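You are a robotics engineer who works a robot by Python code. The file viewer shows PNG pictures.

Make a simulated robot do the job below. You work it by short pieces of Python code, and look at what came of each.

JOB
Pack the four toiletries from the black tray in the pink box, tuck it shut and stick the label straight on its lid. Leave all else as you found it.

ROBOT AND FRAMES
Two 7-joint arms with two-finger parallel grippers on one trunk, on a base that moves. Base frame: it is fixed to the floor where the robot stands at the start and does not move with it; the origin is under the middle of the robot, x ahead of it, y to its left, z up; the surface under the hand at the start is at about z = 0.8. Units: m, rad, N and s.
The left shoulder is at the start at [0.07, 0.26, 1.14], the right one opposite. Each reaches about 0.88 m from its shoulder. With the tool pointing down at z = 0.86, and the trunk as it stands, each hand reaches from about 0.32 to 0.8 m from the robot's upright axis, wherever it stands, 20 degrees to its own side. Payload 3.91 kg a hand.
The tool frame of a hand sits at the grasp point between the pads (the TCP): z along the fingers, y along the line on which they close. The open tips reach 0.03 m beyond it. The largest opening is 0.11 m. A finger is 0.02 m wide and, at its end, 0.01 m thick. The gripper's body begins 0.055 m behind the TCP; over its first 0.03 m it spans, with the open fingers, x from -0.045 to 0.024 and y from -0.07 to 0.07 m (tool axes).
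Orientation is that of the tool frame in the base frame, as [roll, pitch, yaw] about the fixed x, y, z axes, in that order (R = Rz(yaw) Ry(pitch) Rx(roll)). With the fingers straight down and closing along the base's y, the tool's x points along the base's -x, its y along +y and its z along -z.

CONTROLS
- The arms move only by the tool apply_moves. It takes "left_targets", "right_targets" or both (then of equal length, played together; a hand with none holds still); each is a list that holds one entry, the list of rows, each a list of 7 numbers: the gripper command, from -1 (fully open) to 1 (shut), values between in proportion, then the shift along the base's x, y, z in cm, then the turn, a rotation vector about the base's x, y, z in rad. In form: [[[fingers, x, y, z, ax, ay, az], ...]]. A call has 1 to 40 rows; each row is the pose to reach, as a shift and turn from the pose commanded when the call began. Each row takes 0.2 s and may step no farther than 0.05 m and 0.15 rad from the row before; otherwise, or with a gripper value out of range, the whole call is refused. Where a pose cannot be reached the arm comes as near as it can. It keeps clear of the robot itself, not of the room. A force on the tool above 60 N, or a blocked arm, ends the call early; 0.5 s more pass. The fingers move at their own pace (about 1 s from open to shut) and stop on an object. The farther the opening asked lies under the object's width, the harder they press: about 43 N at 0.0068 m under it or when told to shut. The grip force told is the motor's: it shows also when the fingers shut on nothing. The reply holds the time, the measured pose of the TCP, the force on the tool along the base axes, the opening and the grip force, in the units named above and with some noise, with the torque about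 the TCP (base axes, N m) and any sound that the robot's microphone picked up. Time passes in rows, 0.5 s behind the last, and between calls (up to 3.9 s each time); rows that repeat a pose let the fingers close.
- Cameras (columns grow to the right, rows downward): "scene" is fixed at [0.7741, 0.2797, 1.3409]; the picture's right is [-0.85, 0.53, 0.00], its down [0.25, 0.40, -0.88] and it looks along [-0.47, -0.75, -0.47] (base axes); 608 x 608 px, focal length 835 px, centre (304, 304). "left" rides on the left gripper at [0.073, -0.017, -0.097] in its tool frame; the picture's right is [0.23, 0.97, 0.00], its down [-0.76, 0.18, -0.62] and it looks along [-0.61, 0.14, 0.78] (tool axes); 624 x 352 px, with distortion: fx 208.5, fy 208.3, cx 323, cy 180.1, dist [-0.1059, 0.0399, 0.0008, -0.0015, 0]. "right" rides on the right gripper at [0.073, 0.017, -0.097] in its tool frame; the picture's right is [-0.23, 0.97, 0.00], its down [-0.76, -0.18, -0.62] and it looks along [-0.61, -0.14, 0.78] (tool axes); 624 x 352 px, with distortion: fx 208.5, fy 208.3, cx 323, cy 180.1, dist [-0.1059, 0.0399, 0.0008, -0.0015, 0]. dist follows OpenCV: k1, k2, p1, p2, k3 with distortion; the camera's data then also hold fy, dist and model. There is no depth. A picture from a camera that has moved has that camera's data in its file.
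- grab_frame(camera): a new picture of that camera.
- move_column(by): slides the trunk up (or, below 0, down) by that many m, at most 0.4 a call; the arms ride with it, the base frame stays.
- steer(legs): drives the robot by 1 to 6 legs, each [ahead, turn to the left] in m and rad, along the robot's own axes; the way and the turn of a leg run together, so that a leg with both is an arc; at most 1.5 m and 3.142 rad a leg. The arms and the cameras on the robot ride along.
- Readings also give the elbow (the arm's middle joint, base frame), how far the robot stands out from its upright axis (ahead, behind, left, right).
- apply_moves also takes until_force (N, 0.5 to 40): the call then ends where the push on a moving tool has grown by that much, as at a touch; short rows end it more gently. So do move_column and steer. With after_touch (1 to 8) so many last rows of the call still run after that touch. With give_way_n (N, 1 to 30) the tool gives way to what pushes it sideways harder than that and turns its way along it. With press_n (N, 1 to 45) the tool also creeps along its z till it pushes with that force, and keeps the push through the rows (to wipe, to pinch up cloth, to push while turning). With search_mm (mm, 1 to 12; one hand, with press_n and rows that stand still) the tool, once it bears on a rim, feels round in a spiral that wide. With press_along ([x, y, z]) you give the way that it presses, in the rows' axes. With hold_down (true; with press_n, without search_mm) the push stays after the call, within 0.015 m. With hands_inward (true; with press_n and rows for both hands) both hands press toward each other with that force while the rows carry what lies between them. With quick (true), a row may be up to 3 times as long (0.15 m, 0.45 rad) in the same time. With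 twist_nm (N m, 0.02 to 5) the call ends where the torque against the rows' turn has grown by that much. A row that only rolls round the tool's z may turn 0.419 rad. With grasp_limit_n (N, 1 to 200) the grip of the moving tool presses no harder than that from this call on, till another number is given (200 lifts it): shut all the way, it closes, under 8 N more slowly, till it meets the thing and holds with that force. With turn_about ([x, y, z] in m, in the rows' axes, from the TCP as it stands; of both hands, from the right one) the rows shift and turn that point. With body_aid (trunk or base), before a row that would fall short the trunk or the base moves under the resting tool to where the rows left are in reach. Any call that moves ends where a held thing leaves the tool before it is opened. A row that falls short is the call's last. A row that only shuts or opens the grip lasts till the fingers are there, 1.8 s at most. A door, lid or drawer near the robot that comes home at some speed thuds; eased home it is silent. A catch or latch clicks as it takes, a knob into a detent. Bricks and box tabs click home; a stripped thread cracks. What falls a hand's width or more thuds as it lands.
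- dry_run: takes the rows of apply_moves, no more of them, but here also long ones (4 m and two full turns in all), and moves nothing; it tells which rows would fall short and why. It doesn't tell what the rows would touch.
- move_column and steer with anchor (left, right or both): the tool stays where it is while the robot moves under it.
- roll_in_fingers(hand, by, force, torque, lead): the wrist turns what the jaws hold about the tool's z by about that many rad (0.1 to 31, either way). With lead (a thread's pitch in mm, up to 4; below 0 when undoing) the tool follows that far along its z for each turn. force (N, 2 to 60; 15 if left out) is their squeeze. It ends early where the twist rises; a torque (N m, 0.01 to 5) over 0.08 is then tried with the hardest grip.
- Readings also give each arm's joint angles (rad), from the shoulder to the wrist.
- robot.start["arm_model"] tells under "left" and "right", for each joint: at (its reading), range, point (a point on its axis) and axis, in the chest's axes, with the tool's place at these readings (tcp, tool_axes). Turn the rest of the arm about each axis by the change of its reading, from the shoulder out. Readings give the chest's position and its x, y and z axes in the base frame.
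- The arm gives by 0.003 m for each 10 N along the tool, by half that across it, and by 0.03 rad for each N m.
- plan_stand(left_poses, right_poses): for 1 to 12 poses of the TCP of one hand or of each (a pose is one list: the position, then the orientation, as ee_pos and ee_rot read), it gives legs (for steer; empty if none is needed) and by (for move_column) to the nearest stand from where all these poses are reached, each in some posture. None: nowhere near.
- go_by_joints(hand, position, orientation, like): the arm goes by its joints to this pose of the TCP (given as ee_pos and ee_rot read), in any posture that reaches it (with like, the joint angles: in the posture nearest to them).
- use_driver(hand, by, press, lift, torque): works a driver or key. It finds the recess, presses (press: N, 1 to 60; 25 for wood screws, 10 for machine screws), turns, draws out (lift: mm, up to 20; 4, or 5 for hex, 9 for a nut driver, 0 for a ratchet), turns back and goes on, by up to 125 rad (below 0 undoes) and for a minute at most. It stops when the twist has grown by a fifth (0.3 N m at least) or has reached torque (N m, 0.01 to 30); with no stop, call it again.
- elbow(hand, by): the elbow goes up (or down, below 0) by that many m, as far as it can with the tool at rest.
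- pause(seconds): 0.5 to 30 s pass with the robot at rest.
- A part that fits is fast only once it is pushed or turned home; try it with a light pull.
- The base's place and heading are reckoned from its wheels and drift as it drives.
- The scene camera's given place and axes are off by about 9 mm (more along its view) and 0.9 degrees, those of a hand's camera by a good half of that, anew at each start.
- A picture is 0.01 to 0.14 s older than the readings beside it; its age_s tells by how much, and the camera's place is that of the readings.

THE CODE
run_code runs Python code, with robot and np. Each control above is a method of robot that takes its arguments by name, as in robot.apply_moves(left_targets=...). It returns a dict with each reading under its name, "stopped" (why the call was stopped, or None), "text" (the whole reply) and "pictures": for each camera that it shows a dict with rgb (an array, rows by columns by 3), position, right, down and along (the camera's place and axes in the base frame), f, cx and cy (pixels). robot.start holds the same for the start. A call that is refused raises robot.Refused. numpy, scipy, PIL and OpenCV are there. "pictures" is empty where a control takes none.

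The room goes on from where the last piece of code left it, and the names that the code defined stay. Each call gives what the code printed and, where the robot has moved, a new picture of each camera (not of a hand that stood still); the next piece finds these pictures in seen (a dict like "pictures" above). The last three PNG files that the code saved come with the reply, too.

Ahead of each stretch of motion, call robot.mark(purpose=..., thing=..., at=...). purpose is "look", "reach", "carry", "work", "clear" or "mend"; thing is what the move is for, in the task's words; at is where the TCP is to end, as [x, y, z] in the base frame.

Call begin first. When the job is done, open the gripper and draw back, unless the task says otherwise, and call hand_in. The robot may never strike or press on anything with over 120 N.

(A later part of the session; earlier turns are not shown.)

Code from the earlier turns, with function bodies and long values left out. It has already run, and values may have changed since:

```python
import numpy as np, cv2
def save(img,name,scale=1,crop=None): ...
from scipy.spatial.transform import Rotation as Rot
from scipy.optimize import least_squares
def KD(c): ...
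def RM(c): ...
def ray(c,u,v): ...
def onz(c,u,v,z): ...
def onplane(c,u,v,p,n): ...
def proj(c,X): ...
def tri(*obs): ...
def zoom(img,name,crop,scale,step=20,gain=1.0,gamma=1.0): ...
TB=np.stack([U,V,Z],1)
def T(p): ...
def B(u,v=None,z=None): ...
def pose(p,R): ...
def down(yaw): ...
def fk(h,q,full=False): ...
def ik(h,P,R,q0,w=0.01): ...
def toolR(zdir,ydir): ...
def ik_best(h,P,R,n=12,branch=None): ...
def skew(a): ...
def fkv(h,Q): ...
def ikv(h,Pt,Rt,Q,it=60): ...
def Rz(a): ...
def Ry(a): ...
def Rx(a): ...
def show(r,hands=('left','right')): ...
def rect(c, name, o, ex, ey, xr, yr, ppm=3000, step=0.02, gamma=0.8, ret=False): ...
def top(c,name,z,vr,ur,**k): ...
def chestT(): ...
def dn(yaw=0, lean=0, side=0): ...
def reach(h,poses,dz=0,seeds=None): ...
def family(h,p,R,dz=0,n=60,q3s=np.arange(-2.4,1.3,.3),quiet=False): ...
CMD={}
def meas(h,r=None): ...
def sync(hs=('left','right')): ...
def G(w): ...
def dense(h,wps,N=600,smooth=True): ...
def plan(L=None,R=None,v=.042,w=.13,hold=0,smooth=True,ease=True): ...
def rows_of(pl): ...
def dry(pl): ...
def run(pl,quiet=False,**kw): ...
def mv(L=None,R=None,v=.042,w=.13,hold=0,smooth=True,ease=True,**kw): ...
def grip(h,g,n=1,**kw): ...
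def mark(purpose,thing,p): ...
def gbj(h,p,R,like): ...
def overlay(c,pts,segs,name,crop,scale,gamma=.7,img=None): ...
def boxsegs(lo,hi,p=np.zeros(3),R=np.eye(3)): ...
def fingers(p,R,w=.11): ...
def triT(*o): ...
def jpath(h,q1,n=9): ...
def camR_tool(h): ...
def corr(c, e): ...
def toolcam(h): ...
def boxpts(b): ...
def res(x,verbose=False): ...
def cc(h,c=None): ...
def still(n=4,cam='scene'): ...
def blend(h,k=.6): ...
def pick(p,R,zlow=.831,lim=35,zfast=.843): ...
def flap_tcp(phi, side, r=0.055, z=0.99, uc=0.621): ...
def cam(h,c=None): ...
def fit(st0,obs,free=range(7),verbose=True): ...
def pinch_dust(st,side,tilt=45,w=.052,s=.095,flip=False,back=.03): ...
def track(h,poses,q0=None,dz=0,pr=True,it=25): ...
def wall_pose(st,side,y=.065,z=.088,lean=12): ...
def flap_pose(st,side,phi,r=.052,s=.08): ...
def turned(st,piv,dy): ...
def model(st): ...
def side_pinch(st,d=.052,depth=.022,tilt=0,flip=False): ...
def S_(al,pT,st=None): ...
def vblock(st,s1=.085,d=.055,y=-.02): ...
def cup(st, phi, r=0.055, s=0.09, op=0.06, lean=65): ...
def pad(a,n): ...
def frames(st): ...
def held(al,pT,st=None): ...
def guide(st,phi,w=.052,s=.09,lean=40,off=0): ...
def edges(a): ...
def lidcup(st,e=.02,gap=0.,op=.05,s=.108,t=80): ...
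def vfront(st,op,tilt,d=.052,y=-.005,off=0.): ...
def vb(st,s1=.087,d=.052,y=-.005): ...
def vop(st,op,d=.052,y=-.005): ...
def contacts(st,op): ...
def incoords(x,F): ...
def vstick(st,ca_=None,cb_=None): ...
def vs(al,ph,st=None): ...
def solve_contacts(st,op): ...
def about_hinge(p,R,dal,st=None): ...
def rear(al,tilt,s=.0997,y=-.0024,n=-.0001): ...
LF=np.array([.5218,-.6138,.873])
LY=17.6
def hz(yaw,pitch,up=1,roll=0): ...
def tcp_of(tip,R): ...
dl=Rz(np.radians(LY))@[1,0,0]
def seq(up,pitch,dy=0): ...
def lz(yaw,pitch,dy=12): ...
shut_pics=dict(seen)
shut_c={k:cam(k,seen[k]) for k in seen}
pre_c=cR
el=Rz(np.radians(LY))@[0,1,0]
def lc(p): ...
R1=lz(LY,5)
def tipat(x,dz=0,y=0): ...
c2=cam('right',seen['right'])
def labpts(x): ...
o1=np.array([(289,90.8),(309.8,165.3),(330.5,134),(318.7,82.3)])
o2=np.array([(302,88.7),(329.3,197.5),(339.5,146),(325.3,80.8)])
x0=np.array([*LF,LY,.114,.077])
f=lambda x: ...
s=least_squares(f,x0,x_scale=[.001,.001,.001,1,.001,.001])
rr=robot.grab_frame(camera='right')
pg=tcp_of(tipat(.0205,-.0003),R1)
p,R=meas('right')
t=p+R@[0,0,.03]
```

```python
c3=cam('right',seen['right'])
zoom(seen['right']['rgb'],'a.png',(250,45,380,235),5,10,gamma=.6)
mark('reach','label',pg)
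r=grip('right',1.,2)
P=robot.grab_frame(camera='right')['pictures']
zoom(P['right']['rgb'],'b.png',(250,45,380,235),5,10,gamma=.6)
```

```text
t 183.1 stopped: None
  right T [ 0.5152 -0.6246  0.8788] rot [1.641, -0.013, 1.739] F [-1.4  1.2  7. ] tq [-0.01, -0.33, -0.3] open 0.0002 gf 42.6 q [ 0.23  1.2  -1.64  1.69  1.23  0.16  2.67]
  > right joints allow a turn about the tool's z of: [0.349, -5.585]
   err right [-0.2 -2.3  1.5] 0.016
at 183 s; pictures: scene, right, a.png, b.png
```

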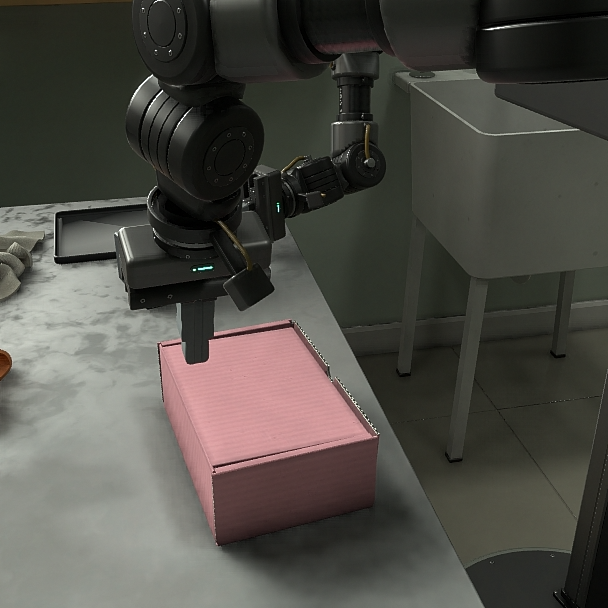

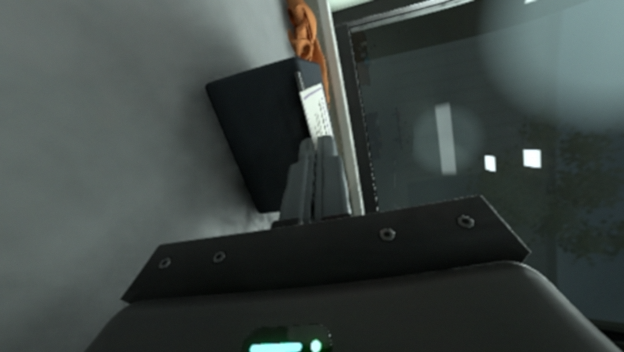

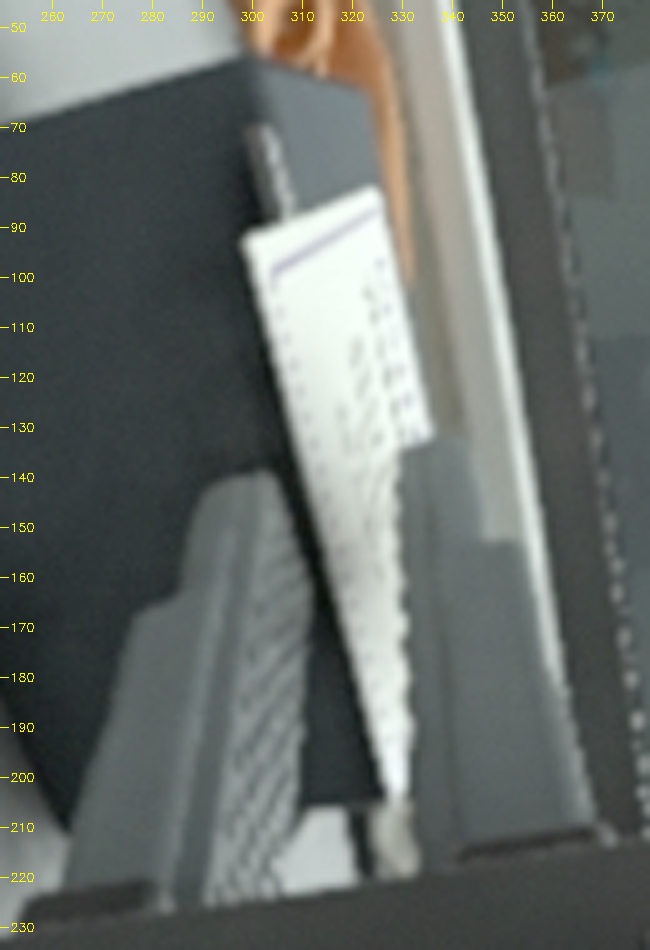

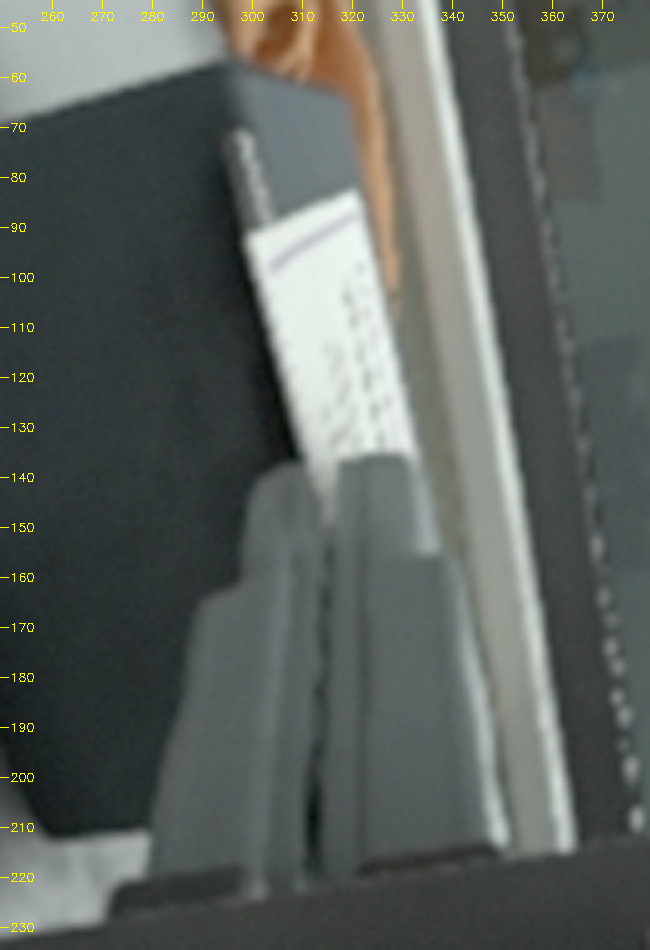

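```python
pk,Rk=CMD['right'];grip_pose=meas('right')
def peel(deg,up=0,back=0):
    o=tipat(.115);Q=Rot.from_rotvec(el*np.radians(deg)).as_matrix()
    return (o+Q@(pk+[0,0,.0015]-o)+[0,0,up]-dl*back,Q@Rk,1.)
wp=[peel(4),peel(10)]
print([w[0].round(4) for w in wp])
mark('work','label',wp[-1][0])
r=mv(R=wp,v=.005,w=.06,hold=1,until_force=15)
```

```text
[array([ 0.5159, -0.6222,  0.8874]), array([ 0.5178, -0.6216,  0.9002])]
t 184.9 stopped: None
  right T [ 0.518  -0.6219  0.8996] rot [1.826, -0.054, 1.731] F [-0.5 -0.3  0.9] tq [-0.01, -0.03, -0.02] open 0.0002 gf 42.6 q [ 0.31  1.36 -1.65  1.91  0.99  0.02  2.65]
  > right joints allow a turn about the tool's z of: [0.349, -5.585]
   err right [ 0.2 -0.3 -0.6] 0.002
at 185 s; pictures: scene, right
```

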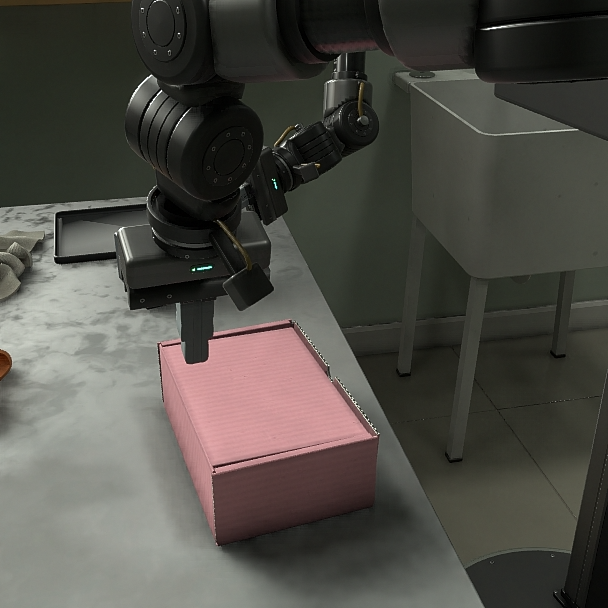

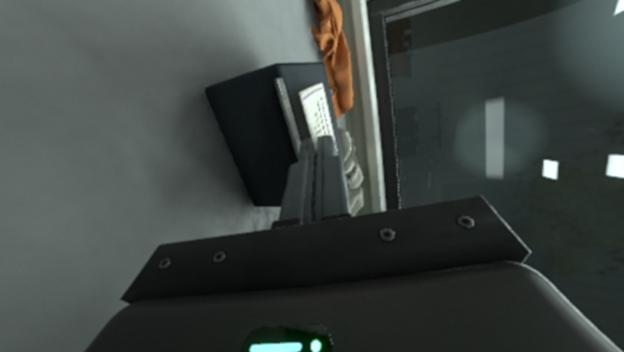

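```python
c4=cam('right',seen['right'])
zoom(seen['right']['rgb'],'a.png',(250,45,380,195),6,10,gamma=.7)
```

```text
at 185 s; pictures: a.png
```

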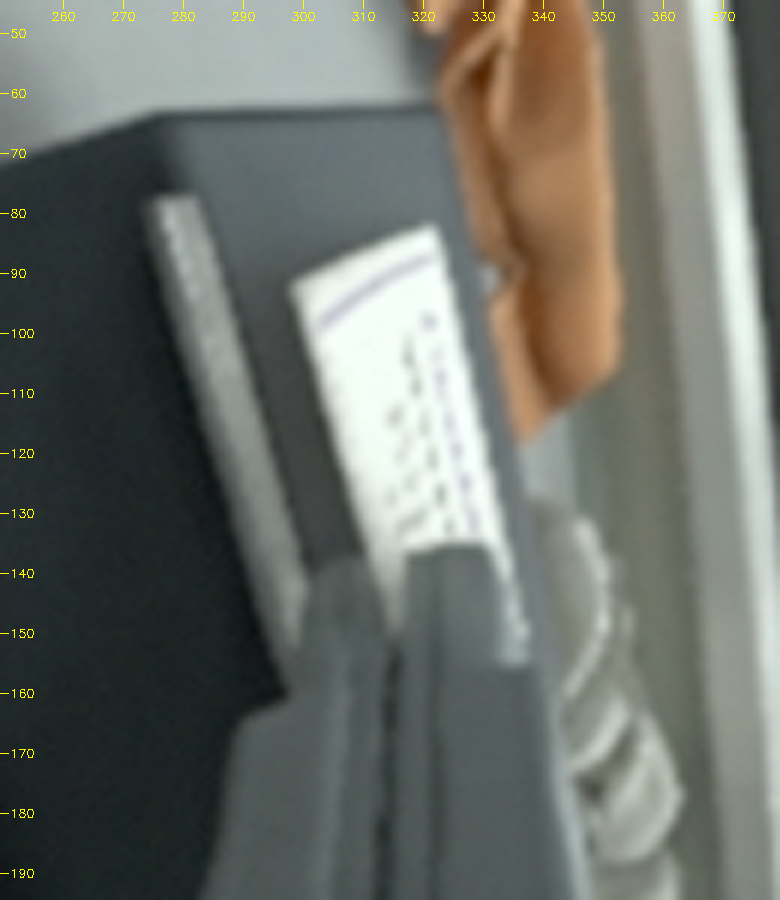

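```python
wp=[peel(15,up=.006,back=-.001),peel(15,up=.028,back=-.004),peel(10,up=.06,back=.0)]
print([w[0].round(4) for w in wp])
mark('work','label',wp[-1][0])
r=mv(R=wp,v=.008,w=.06,until_force=5)
P=robot.grab_frame(camera='right')['pictures']
zoom(P['right']['rgb'],'a.png',(230,45,380,195),6,10,gamma=.7)
```

```text
[array([ 0.5213, -0.6205,  0.9167]), array([ 0.5241, -0.6196,  0.9387]), array([ 0.5178, -0.6216,  0.9602])]
t 187.9 stopped: None
  right T [ 0.5183 -0.6233  0.9589] rot [1.826, -0.05, 1.731] F [ 0.1 -0.1  0.6] tq [0.0, 0.04, 0.03] open 0.0002 gf 43.1 q [ 0.35  1.5  -1.61  2.09  0.92 -0.03  2.63]
  > right joints allow a turn about the tool's z of: [0.349, -5.585]
   err right [ 0.5 -1.7 -1.3] 0.005
at 188 s; pictures: scene, right, a.png
```

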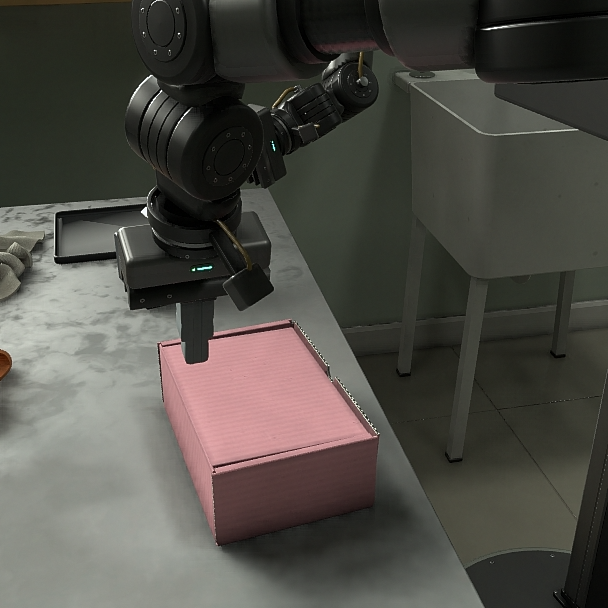

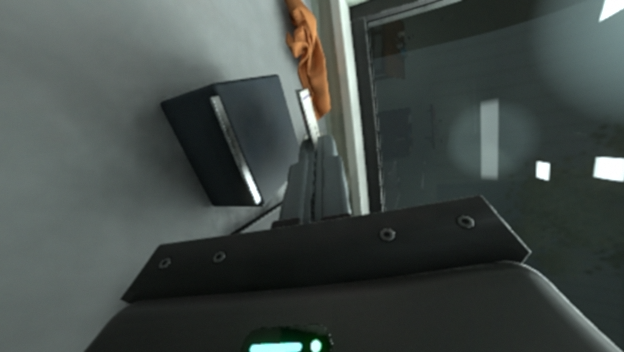

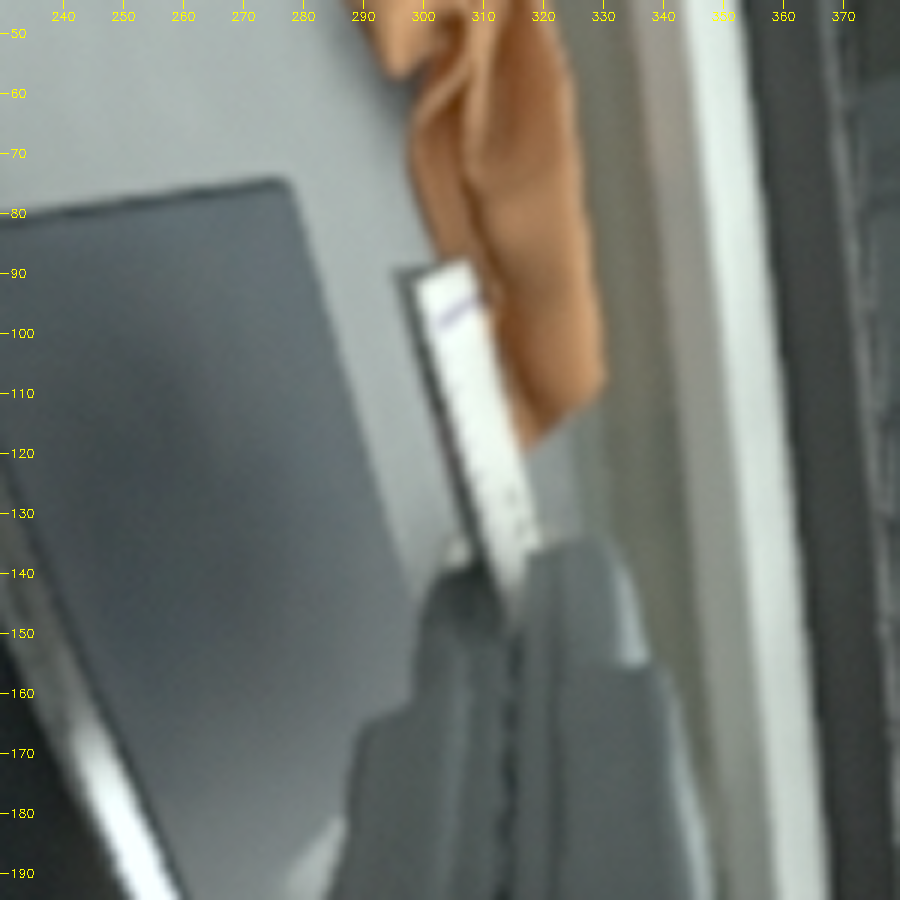

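```python
zoom(shut_pics['scene']['rgb'],'a.png',(150,305,400,555),4,10,gamma=.8)
zoom(shut_pics['left']['rgb'],'b.png',(135,0,365,200),4,10,gamma=.8)
zoom(shut_pics['right']['rgb'],'c.png',(115,0,385,230),4,10,gamma=.8)
P,segs=model(S_(-2,90))
for k in ('scene','left','right'):
    print(k,{n:proj(shut_c[k],np.array([P[n]])@TB.T)[0].round(1).tolist() for n in ('FLt','FLb','BLb','BLt','BRt','BRb','FRt')})
```

```text
scene {'FLt': [378.1, 437.3], 'FLb': [374.4, 506.9], 'BLb': [217.0, 545.3], 'BLt': [212.5, 473.4], 'BRt': [160.2, 340.0], 'BRb': [165.9, 402.3], 'FRt': [293.9, 317.7]}
left {'FLt': [127.8, -47.4], 'FLb': [187.5, -53.3], 'BLb': [344.9, -1.4], 'BLt': [346.3, 21.7], 'BRt': [302.8, 185.9], 'BRb': [307.8, 150.6], 'FRt': [208.0, 169.2]}
right {'FLt': [368.7, 197.4], 'FLb': [356.9, 161.4], 'BLb': [275.8, 188.4], 'BLt': [272.0, 226.0], 'BRt': [129.6, 77.8], 'BRb': [174.5, 55.3], 'FRt': [298.5, -11.3]}
at 188 s; pictures: a.png, b.png, c.png
```

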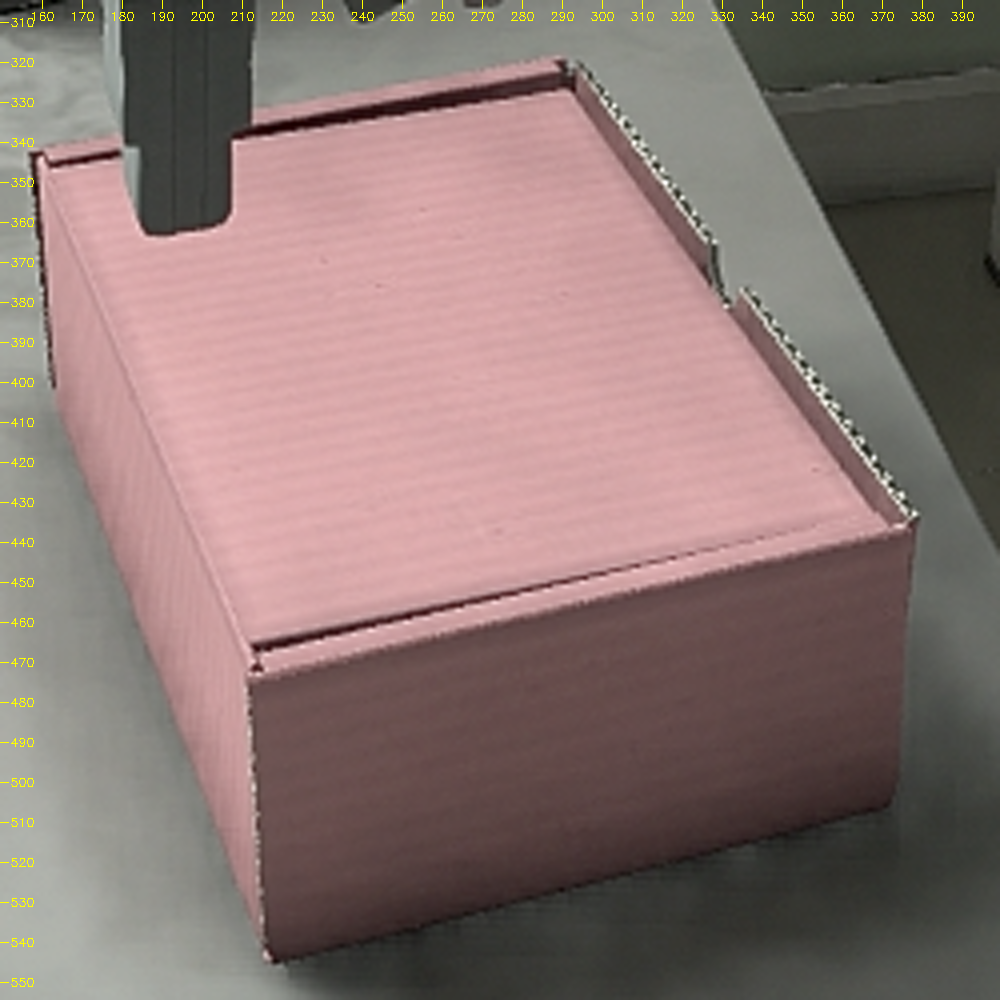

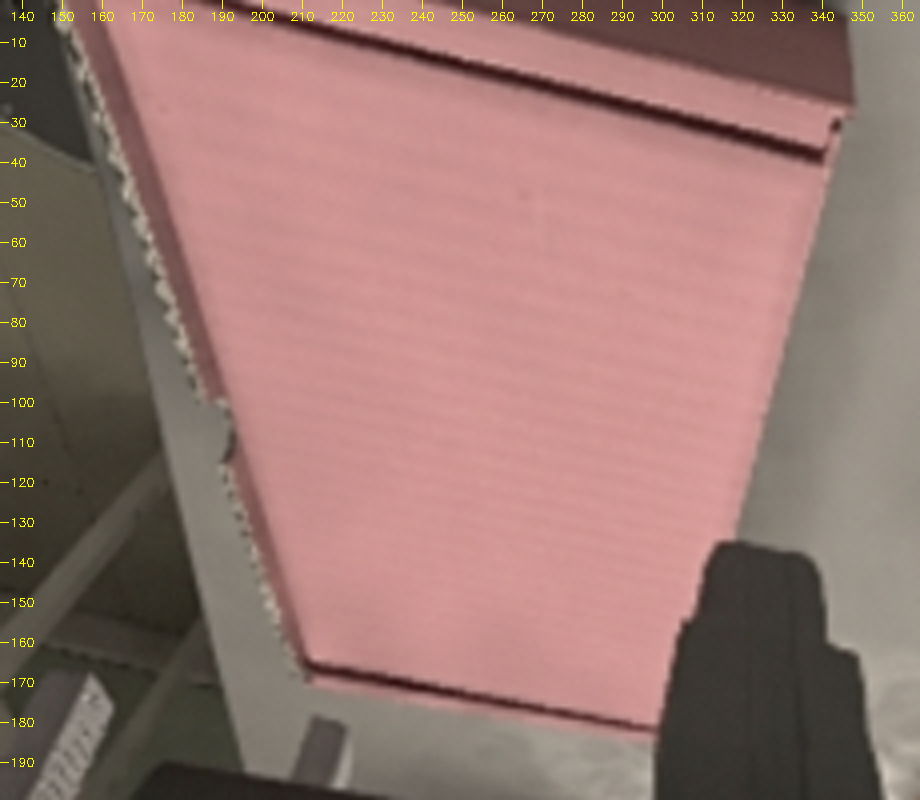

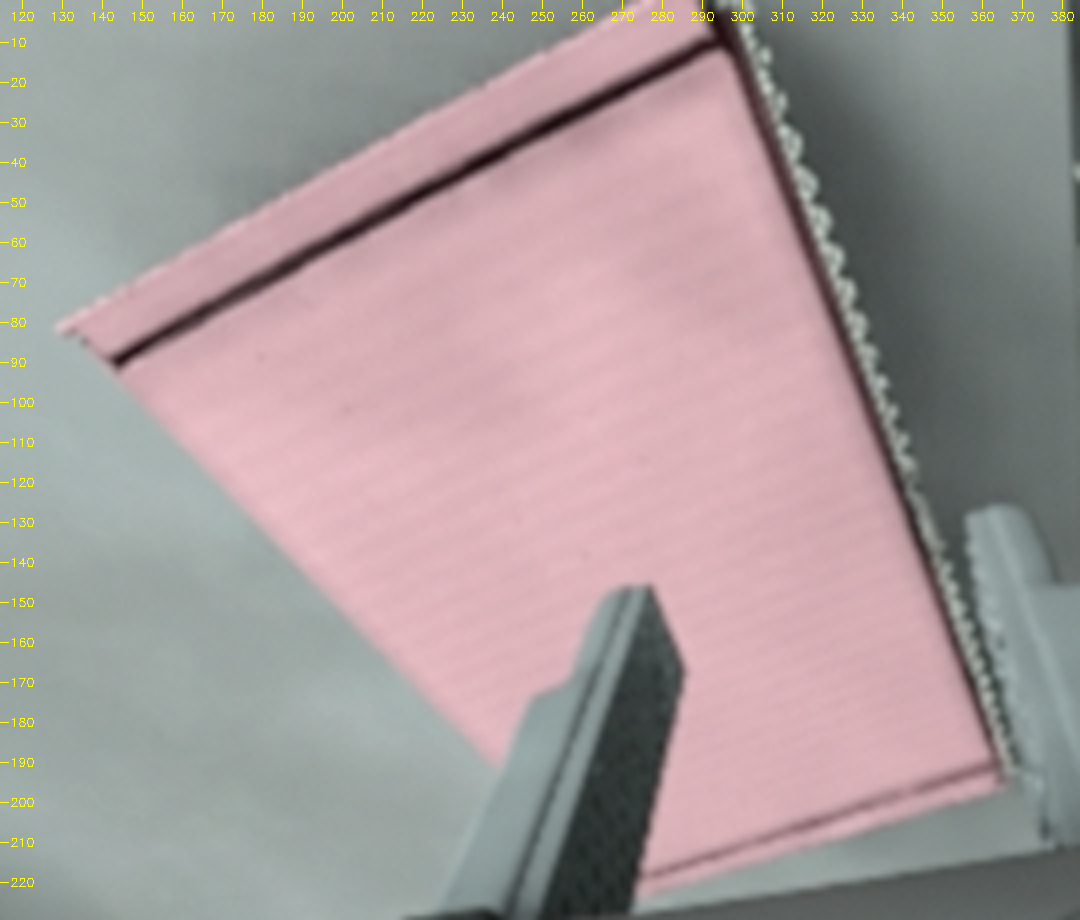

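```python
cl=cam('left',robot.grab_frame(camera='left')['pictures']['left'])
ST=fit(S_(-1.5,90),[(shut_c['scene'],{'BLt':(211.5,473),'BLb':(216,545),'FLb':(372.5,505.5),'BRt':(157.5,343),'BRb':(163,401),'FRt':(292,319),'FLt':(377.5,437)}),
   (shut_c['left'],{'BLt':(348,26),'FRt':(209,169.5)}),(shut_c['right'],{'BRt':(128,81.5),'FLt':(367,195.5)})],free=(0,1,2))
top(cl,'a.png',.8825,(-.32,-.02),(.43,.64),ppm=3500,step=.02)
top(shut_c['scene'],'b.png',.8825,(-.32,-.02),(.43,.64),ppm=3500,step=.02)
W,lid,dust,tuck=frames(ST);eu=W((1,0,0))-W((0,0,0));ev=W((0,1,0))-W((0,0,0))
def hold_at(x,h,pitch,y=0.,dyaw=0.):
    R=lz(ST[2]+dyaw,pitch);return (tcp_of(W((x,y,.083+h)),R),R,1.)
hov=hold_at(-.030,.062,10)
mid=(np.array([.50,-.40,.975]),lz(12,10),1.)
dry(plan(R=[mid,hov,hold_at(-.033,.03,12),hold_at(-.035,.016,10),hold_at(-.085,.018,10),hold_at(-.08,-.015,12)],v=.04))
```

```text
{'BLt': [-0.2, 0.6], 'BLb': [-0.2, 0.5], 'FLb': [0.4, 0.9], 'BRt': [0.4, -2.6], 'BRb': [0.6, 1.7], 'FRt': [-0.5, -1.4], 'FLt': [-0.9, -0.2]}
{'BLt': [-0.5, -3.7], 'FRt': [0.7, 0.4]}
{'BRt': [-0.9, -2.6], 'FLt': [0.8, 1.6]}
u,v,yaw,alpha,phiL,phiR,phiT [ 0.5346 -0.1706  7.8276 -1.5    90.     90.     90.    ]
dry 17 rows: every row is in reach
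at 188 s; pictures: scene, a.png, b.png
```

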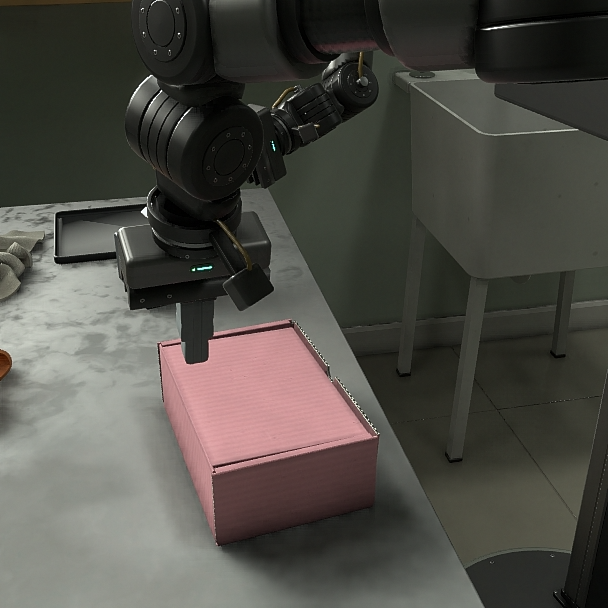

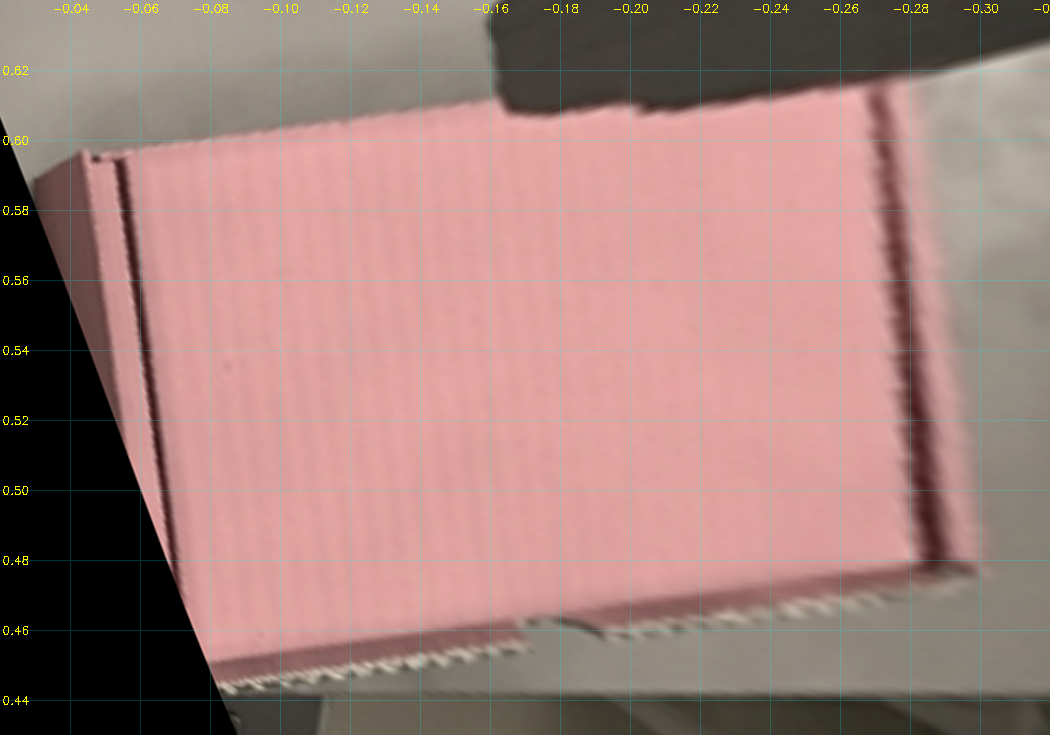

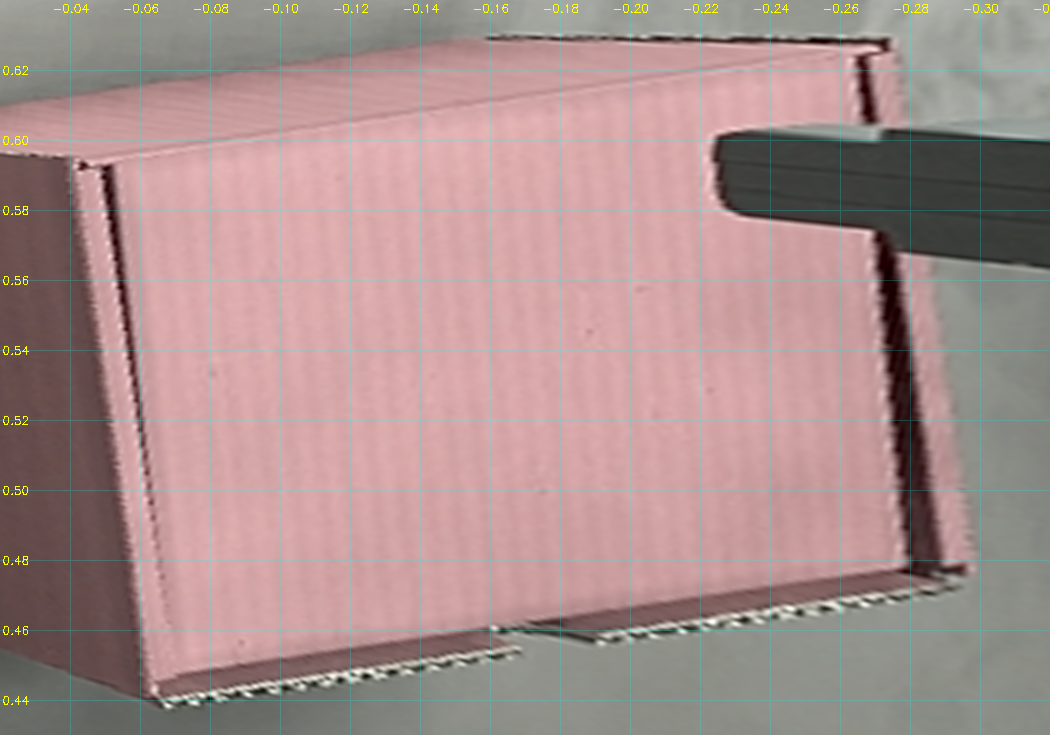

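```python
ST[2]=8.0
W,lid,dust,tuck=frames(ST);eu=W((1,0,0))-W((0,0,0));ev=W((0,1,0))-W((0,0,0))
hov=hold_at(-.030,.066,10)
mid=(np.array([.505,-.38,.972]),lz(11,10),1.)
pl=plan(R=[mid,hov],v=.035,hold=2);d=dry(pl);assert 'every row' in d['text']
mark('carry','label',hov[0])
r=run(pl);print(T(r['right_elbow']))
```

```text
dry 17 rows: every row is in reach
t 191.4 stopped: None
  right T [ 0.4795 -0.1844  0.9558] rot [1.744, -0.032, 1.567] F [-0.4 -0.4 -1.1] tq [-0.02, 0.01, 0.01] open 0.0002 gf 42.6 q [ 0.09  0.06 -1.24  2.02  1.21 -0.44  1.25]
  > right joints allow a turn about the tool's z of: [1.745, -4.189]
   err right [2.3 0.5 1.7] 0.005
[ 0.2038 -0.4838  0.903 ]
at 191 s; pictures: scene, right
```

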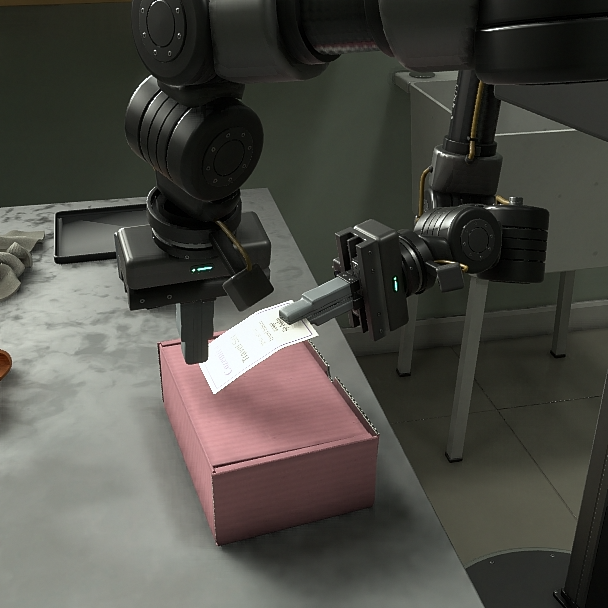

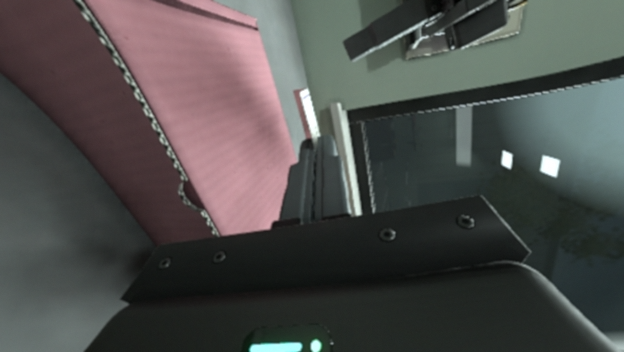

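```python
H={k:robot.grab_frame(camera=k)['pictures'][k] for k in ('scene','left','right')}
HC={k:cam(k,H[k]) for k in H}
zoom(H['scene']['rgb'],'a.png',(185,285,335,405),7,10,gamma=1.)
zoom(H['left']['rgb'],'b.png',(120,40,340,230),5,10,gamma=1.)
zoom(H['right']['rgb'],'c.png',(265,70,355,170),8,10,gamma=.8)
```

```text
at 191 s; pictures: a.png, b.png, c.png
```

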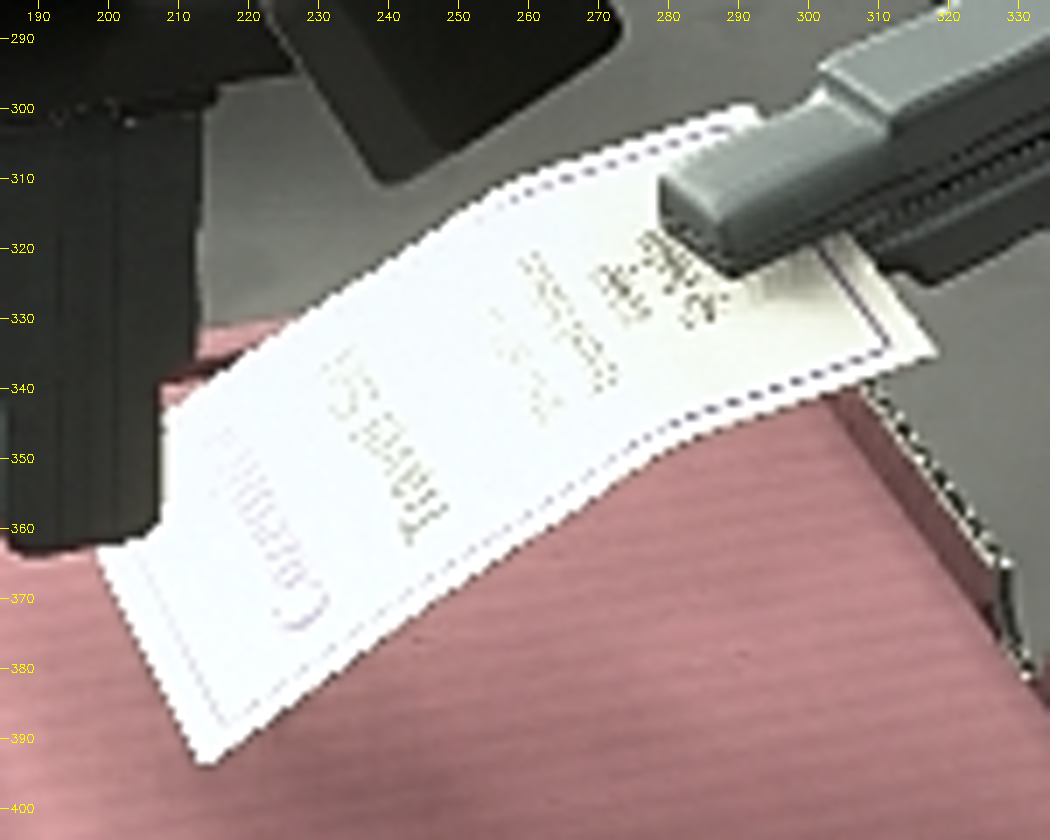

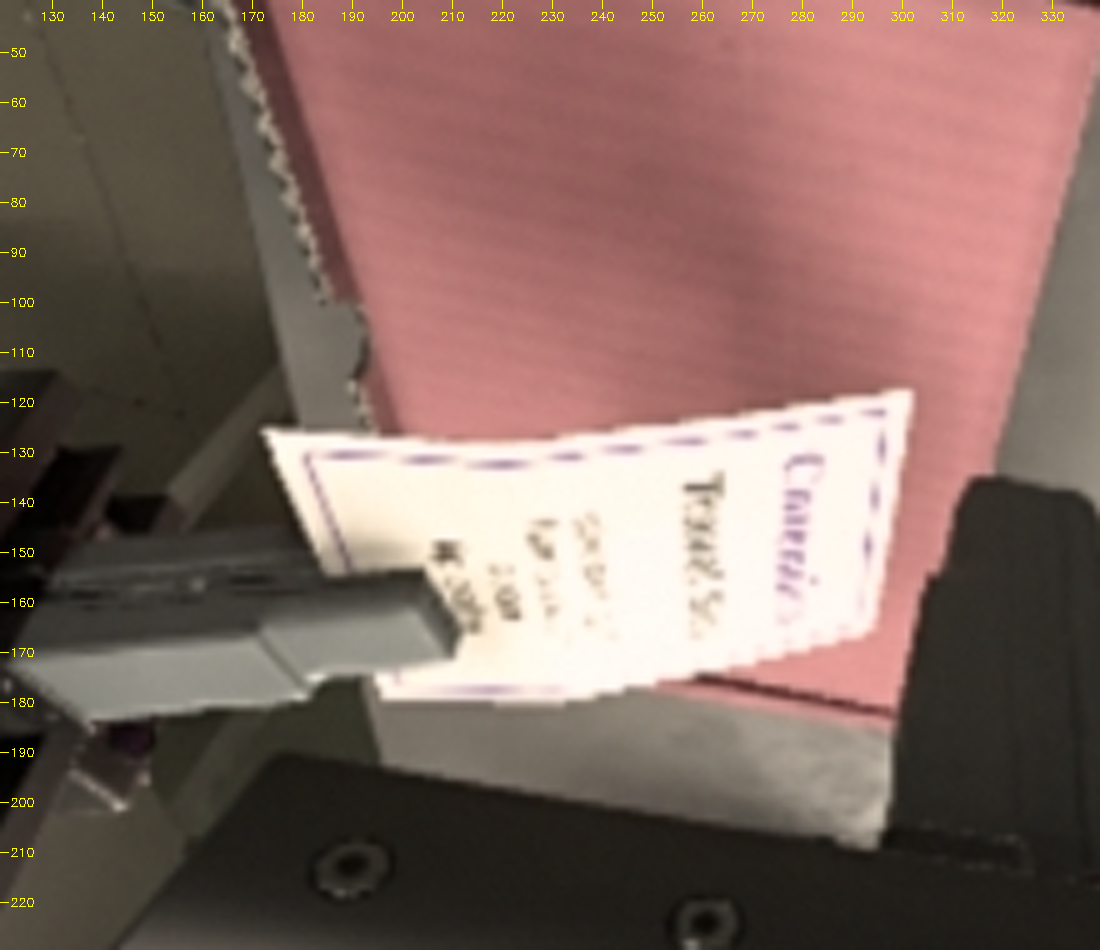

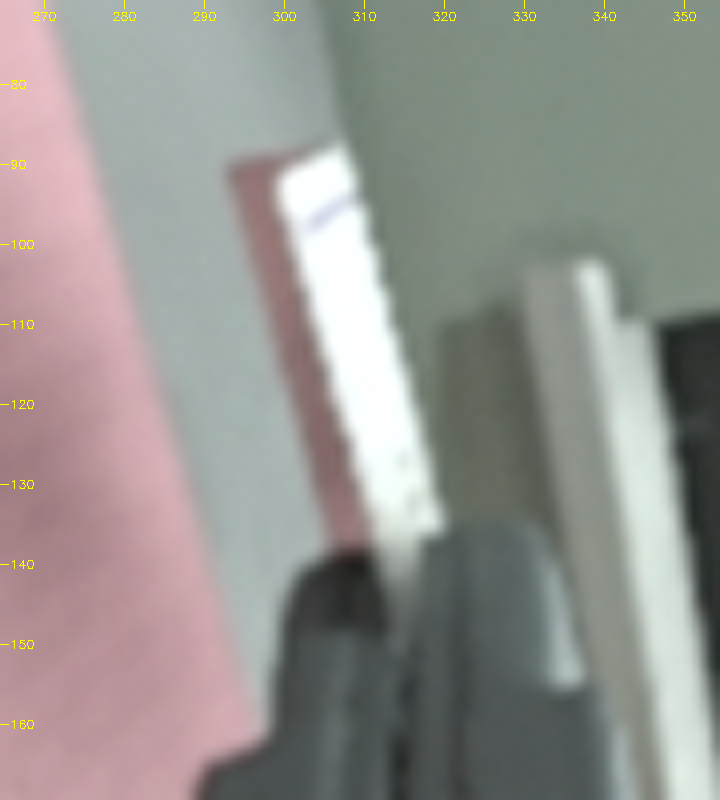

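```python
def chain(x):
    u,v,z,yaw,roll,p1,p2,p3,L,W_=x[:10];Q=Rz(np.radians(yaw))@Rx(np.radians(roll));o=np.array([u,v,z]);c=[np.zeros(3)]
    for p in (p1,p2,p3): c.append(c[-1]+L/3*np.array([np.cos(np.radians(p)),0,-np.sin(np.radians(p))]))
    P={}
    for i,n in enumerate('F12B'):
        P[n+'L']=o+Q@(c[i]+[0,W_/2,0]);P[n+'R']=o+Q@(c[i]-[0,W_/2,0])
    return P
def inbox(p): p=np.array(p)-W((0,0,0));return np.array([p@eu,p@ev,p[2]-.083]).round(4)
def fitlabel(obs,x0,sig=(.05,.05,.05,20,3,3,30,30,.003,.002)):
    def f(x):
        P=chain(x);return np.r_[np.concatenate([(proj(c,np.array([P[k] for k in ob])@TB.T)-np.array(list(ob.values()))).ravel() for c,ob in obs]),(x-x0)/sig,(x[7]-x[6]-3)/4]
    s=least_squares(f,x0,x_scale=[.001]*3+[1]*5+[.001]*2);print(s.x.round(4),s.fun.round(1))
    for k,p in chain(s.x).items(): print(k,inbox(p))
    return s.x
oS={'FL':(318.3,335),'FR':(291.5,299.5),'BL':(213.7,394.3),'1L':(279,349.5),'1R':(256.5,310.7)}
oL={'FL':(172.3,125.2),'FR':(195.7,179.3),'BL':(301.8,117.5),'BR':(293.3,165.3)}
oR={'FL':(298.8,91.5),'BL':(292.8,90),'1L':(307,87.3)}
x0=np.array([*W((-.05,0,.155)),8,0,10,30,33,.116,.077])
xa=fitlabel([(HC['scene'],oS),(HC['left'],oL),(HC['right'],oR)],x0)
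for nm,ob in (('scene',oS),('left',oL)):
    print(nm);fitlabel([(HC[nm],ob)],np.r_[xa[:3],8,0,10,xa[6:]],sig=(.05,.05,.002,20,1,1,30,30,.002,.001))
p,R=meas('right');print('tip',inbox(p+R@[0,0,.03]))
```

```text
[ 0.4866 -0.1755  0.9534  7.5541  0.768  10.7253 27.2163 30.3916  0.1134  0.0765] [-1.8 -1.7 -0.9 -0.7 -1.7 -1.9  0.1 -3.1 -0.6 -0.  -1.   0.1  0.2 -1.1 -0.1 -0.4  0.1 -0.2 -1.5 -1.2 -2.1 -0.2 -1.8  0.2  0.   0.  -0.  -0.   0.3  0.2 -0.1
 -0.1 -0.9 -0.3  0. ]
FL [-0.0479  0.04    0.0709]
FR [-0.0485 -0.0365  0.0699]
1L [-0.0108  0.0398  0.0639]
1R [-0.0114 -0.0367  0.0629]
2L [0.0228 0.0398 0.0466]
2R [ 0.0223 -0.0367  0.0456]
BL [0.0555 0.0398 0.0275]
BR [ 0.0549 -0.0367  0.0264]
scene
[ 0.4863 -0.1725  0.9534  7.5306 -0.3536 10.2359 28.0322 31.199   0.1131  0.0766] [-0.8  0.6  0.  -0.  -0.4  0.3  1.1 -1.1  0.1  0.3 -0.   0.1  0.  -0.  -0.4  0.2  0.   0.  -0.1  0.1  0. ]
FL [-0.0478  0.0432  0.0702]
FR [-0.0484 -0.0335  0.0707]
1L [-0.0107  0.0428  0.0635]
1R [-0.0113 -0.0338  0.064 ]
2L [0.0226 0.0424 0.0458]
2R [ 0.022  -0.0342  0.0462]
BL [0.0549 0.0421 0.0262]
BR [ 0.0542 -0.0346  0.0267]
left
[ 0.4871 -0.1756  0.9537  7.2915 -0.0958 10.0219 28.5973 31.5742  0.1138  0.0765] [-0.   0.2  0.1 -0.3  0.  -0.2 -0.1  0.3  0.  -0.   0.2 -0.  -0.1  0.   0.   0.   0.2  0.  -0. ]
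FL [-0.0473  0.0399  0.0707]
FR [-0.0483 -0.0366  0.0708]
1L [-0.01    0.0394  0.0641]
1R [-0.0109 -0.0371  0.0642]
2L [0.0233 0.0389 0.0459]
2R [ 0.0224 -0.0375  0.046 ]
BL [0.0556 0.0385 0.0261]
BR [ 0.0547 -0.038   0.0262]
tip [-0.0276  0.0001  0.0676]
at 191 s; pictures: none, as the robot has not moved
```

```python
dyw=.6;yy=-.0025
wr=[hold_at(-.028,.046,10,yy,dyw),hold_at(-.028,.039,10,yy,dyw),hold_at(-.0325,.028,11,yy,dyw),hold_at(-.0355,.0155,12,yy,dyw)]
RLp=dn(-90+ST[2],4)
def press_at(x,h,y=0.,R=None):
    R=RLp if R is None else R
    return (tcp_of(W((x,y,.083+h)),R),R,1.)
lh=press_at(.039,.028)
Lmid=(.5*(CMD['left'][0]+lh[0])+[0,0,.012],dn(-82.2,9),1.)
track('left',[press_at(x,0,y)[:2] for x,y in ((.039,0),(0,0),(-.045,0),(-.045,.025),(.045,-.025))])
pl=plan(R=wr,L=[Lmid,lh],v=.010,w=.06,hold=1);d=dry(pl);assert 'every row' in d['text']
mark('carry','label',wr[-1][0])
r=run(pl)
```

```text
[ 0.573 -0.163  0.913] [ 1.58 -0.06 -2.02  1.3  -1.07  0.15  1.34] err 0.000 mg 0.34 elb [0.44 0.03 1.27]
   [ 0.534 -0.169  0.913] [ 1.61 -0.03 -2.03  1.49 -1.04  0.08  1.48] err 0.000 mg 0.37 elb [0.44 0.04 1.28]
   [ 0.49  -0.175  0.913] [ 1.62 -0.02 -2.04  1.68 -1.03 -0.01  1.63] err 0.000 mg 0.38 elb [0.44 0.05 1.28]
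   [ 0.486 -0.15   0.913] [ 1.63  0.04 -2.05  1.73 -1.02 -0.02  1.62] err 0.000 mg 0.44 elb [0.44 0.07 1.29]
   [ 0.582 -0.187  0.913] [ 1.59 -0.14 -2.05  1.2  -1.05  0.2   1.34] err 0.000 mg 0.26 elb [0.44 0.   1.27]
dry 13 rows: every row is in reach
t 194.4 stopped: None
  left T [ 0.5719 -0.1622  0.9399] rot [-3.141, 0.07, 1.362] F [ 0.  -0.3 -0.3] tq [0.0, 0.01, 0.01] open 0.0 gf 25.6 q [ 1.58 -0.03 -1.89  1.32 -1.2   0.1   1.31]
  right T [ 0.4741 -0.1882  0.9036] rot [1.773, -0.041, 1.576] F [ 0.3  0.3 -0.3] tq [-0.01, 0.02, -0.03] open 0.0002 gf 42.7 q [ 0.06  0.12 -1.25  1.89  1.14 -0.39  1.44]
  > left joints allow a turn about the tool's z of: [4.712, -1.745]
  > right joints allow a turn about the tool's z of: [1.745, -4.538]
   err left [-1.1  0.8 -1. ] 0.001
   err right [ 1.7  0.3 -1. ] 0.004
at 194 s; pictures: scene, right, left
```

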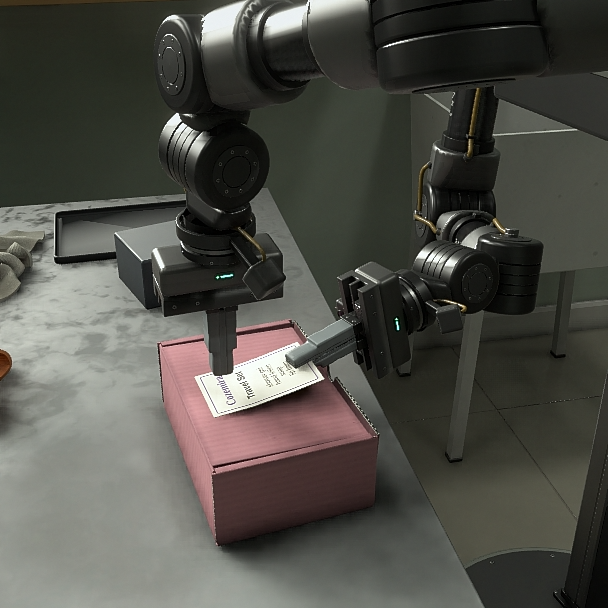

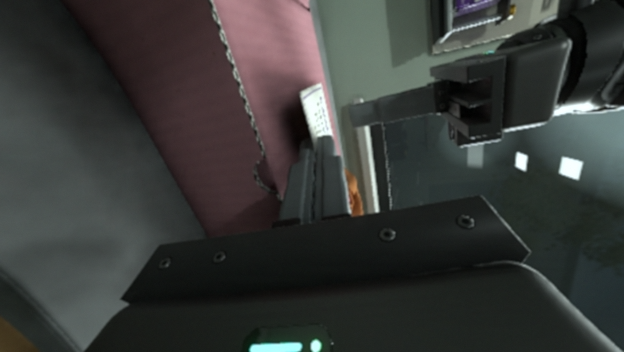

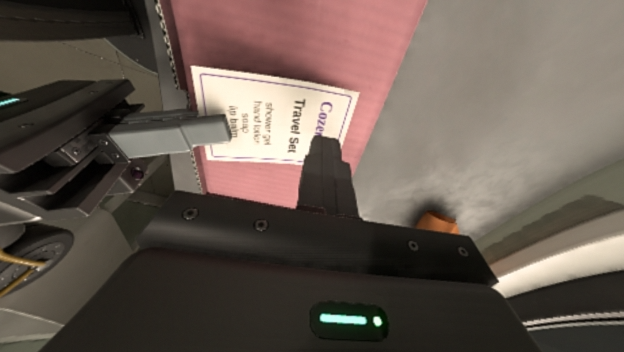

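```python
H={k:robot.grab_frame(camera=k)['pictures'][k] for k in ('scene','left')}
HC={k:cam(k,H[k]) for k in H}
def lidview(c,name,h=.0005,ppm=4000,xr=(.095,-.095),yr=(.13,-.13)):
    return rect(c,name,W((0,0,.083+h)),ev,eu,yr,xr,ppm=ppm,step=.02)
lidview(HC['left'],'a.png');lidview(HC['scene'],'b.png')
```

```text
at 194 s; pictures: a.png, b.png
```

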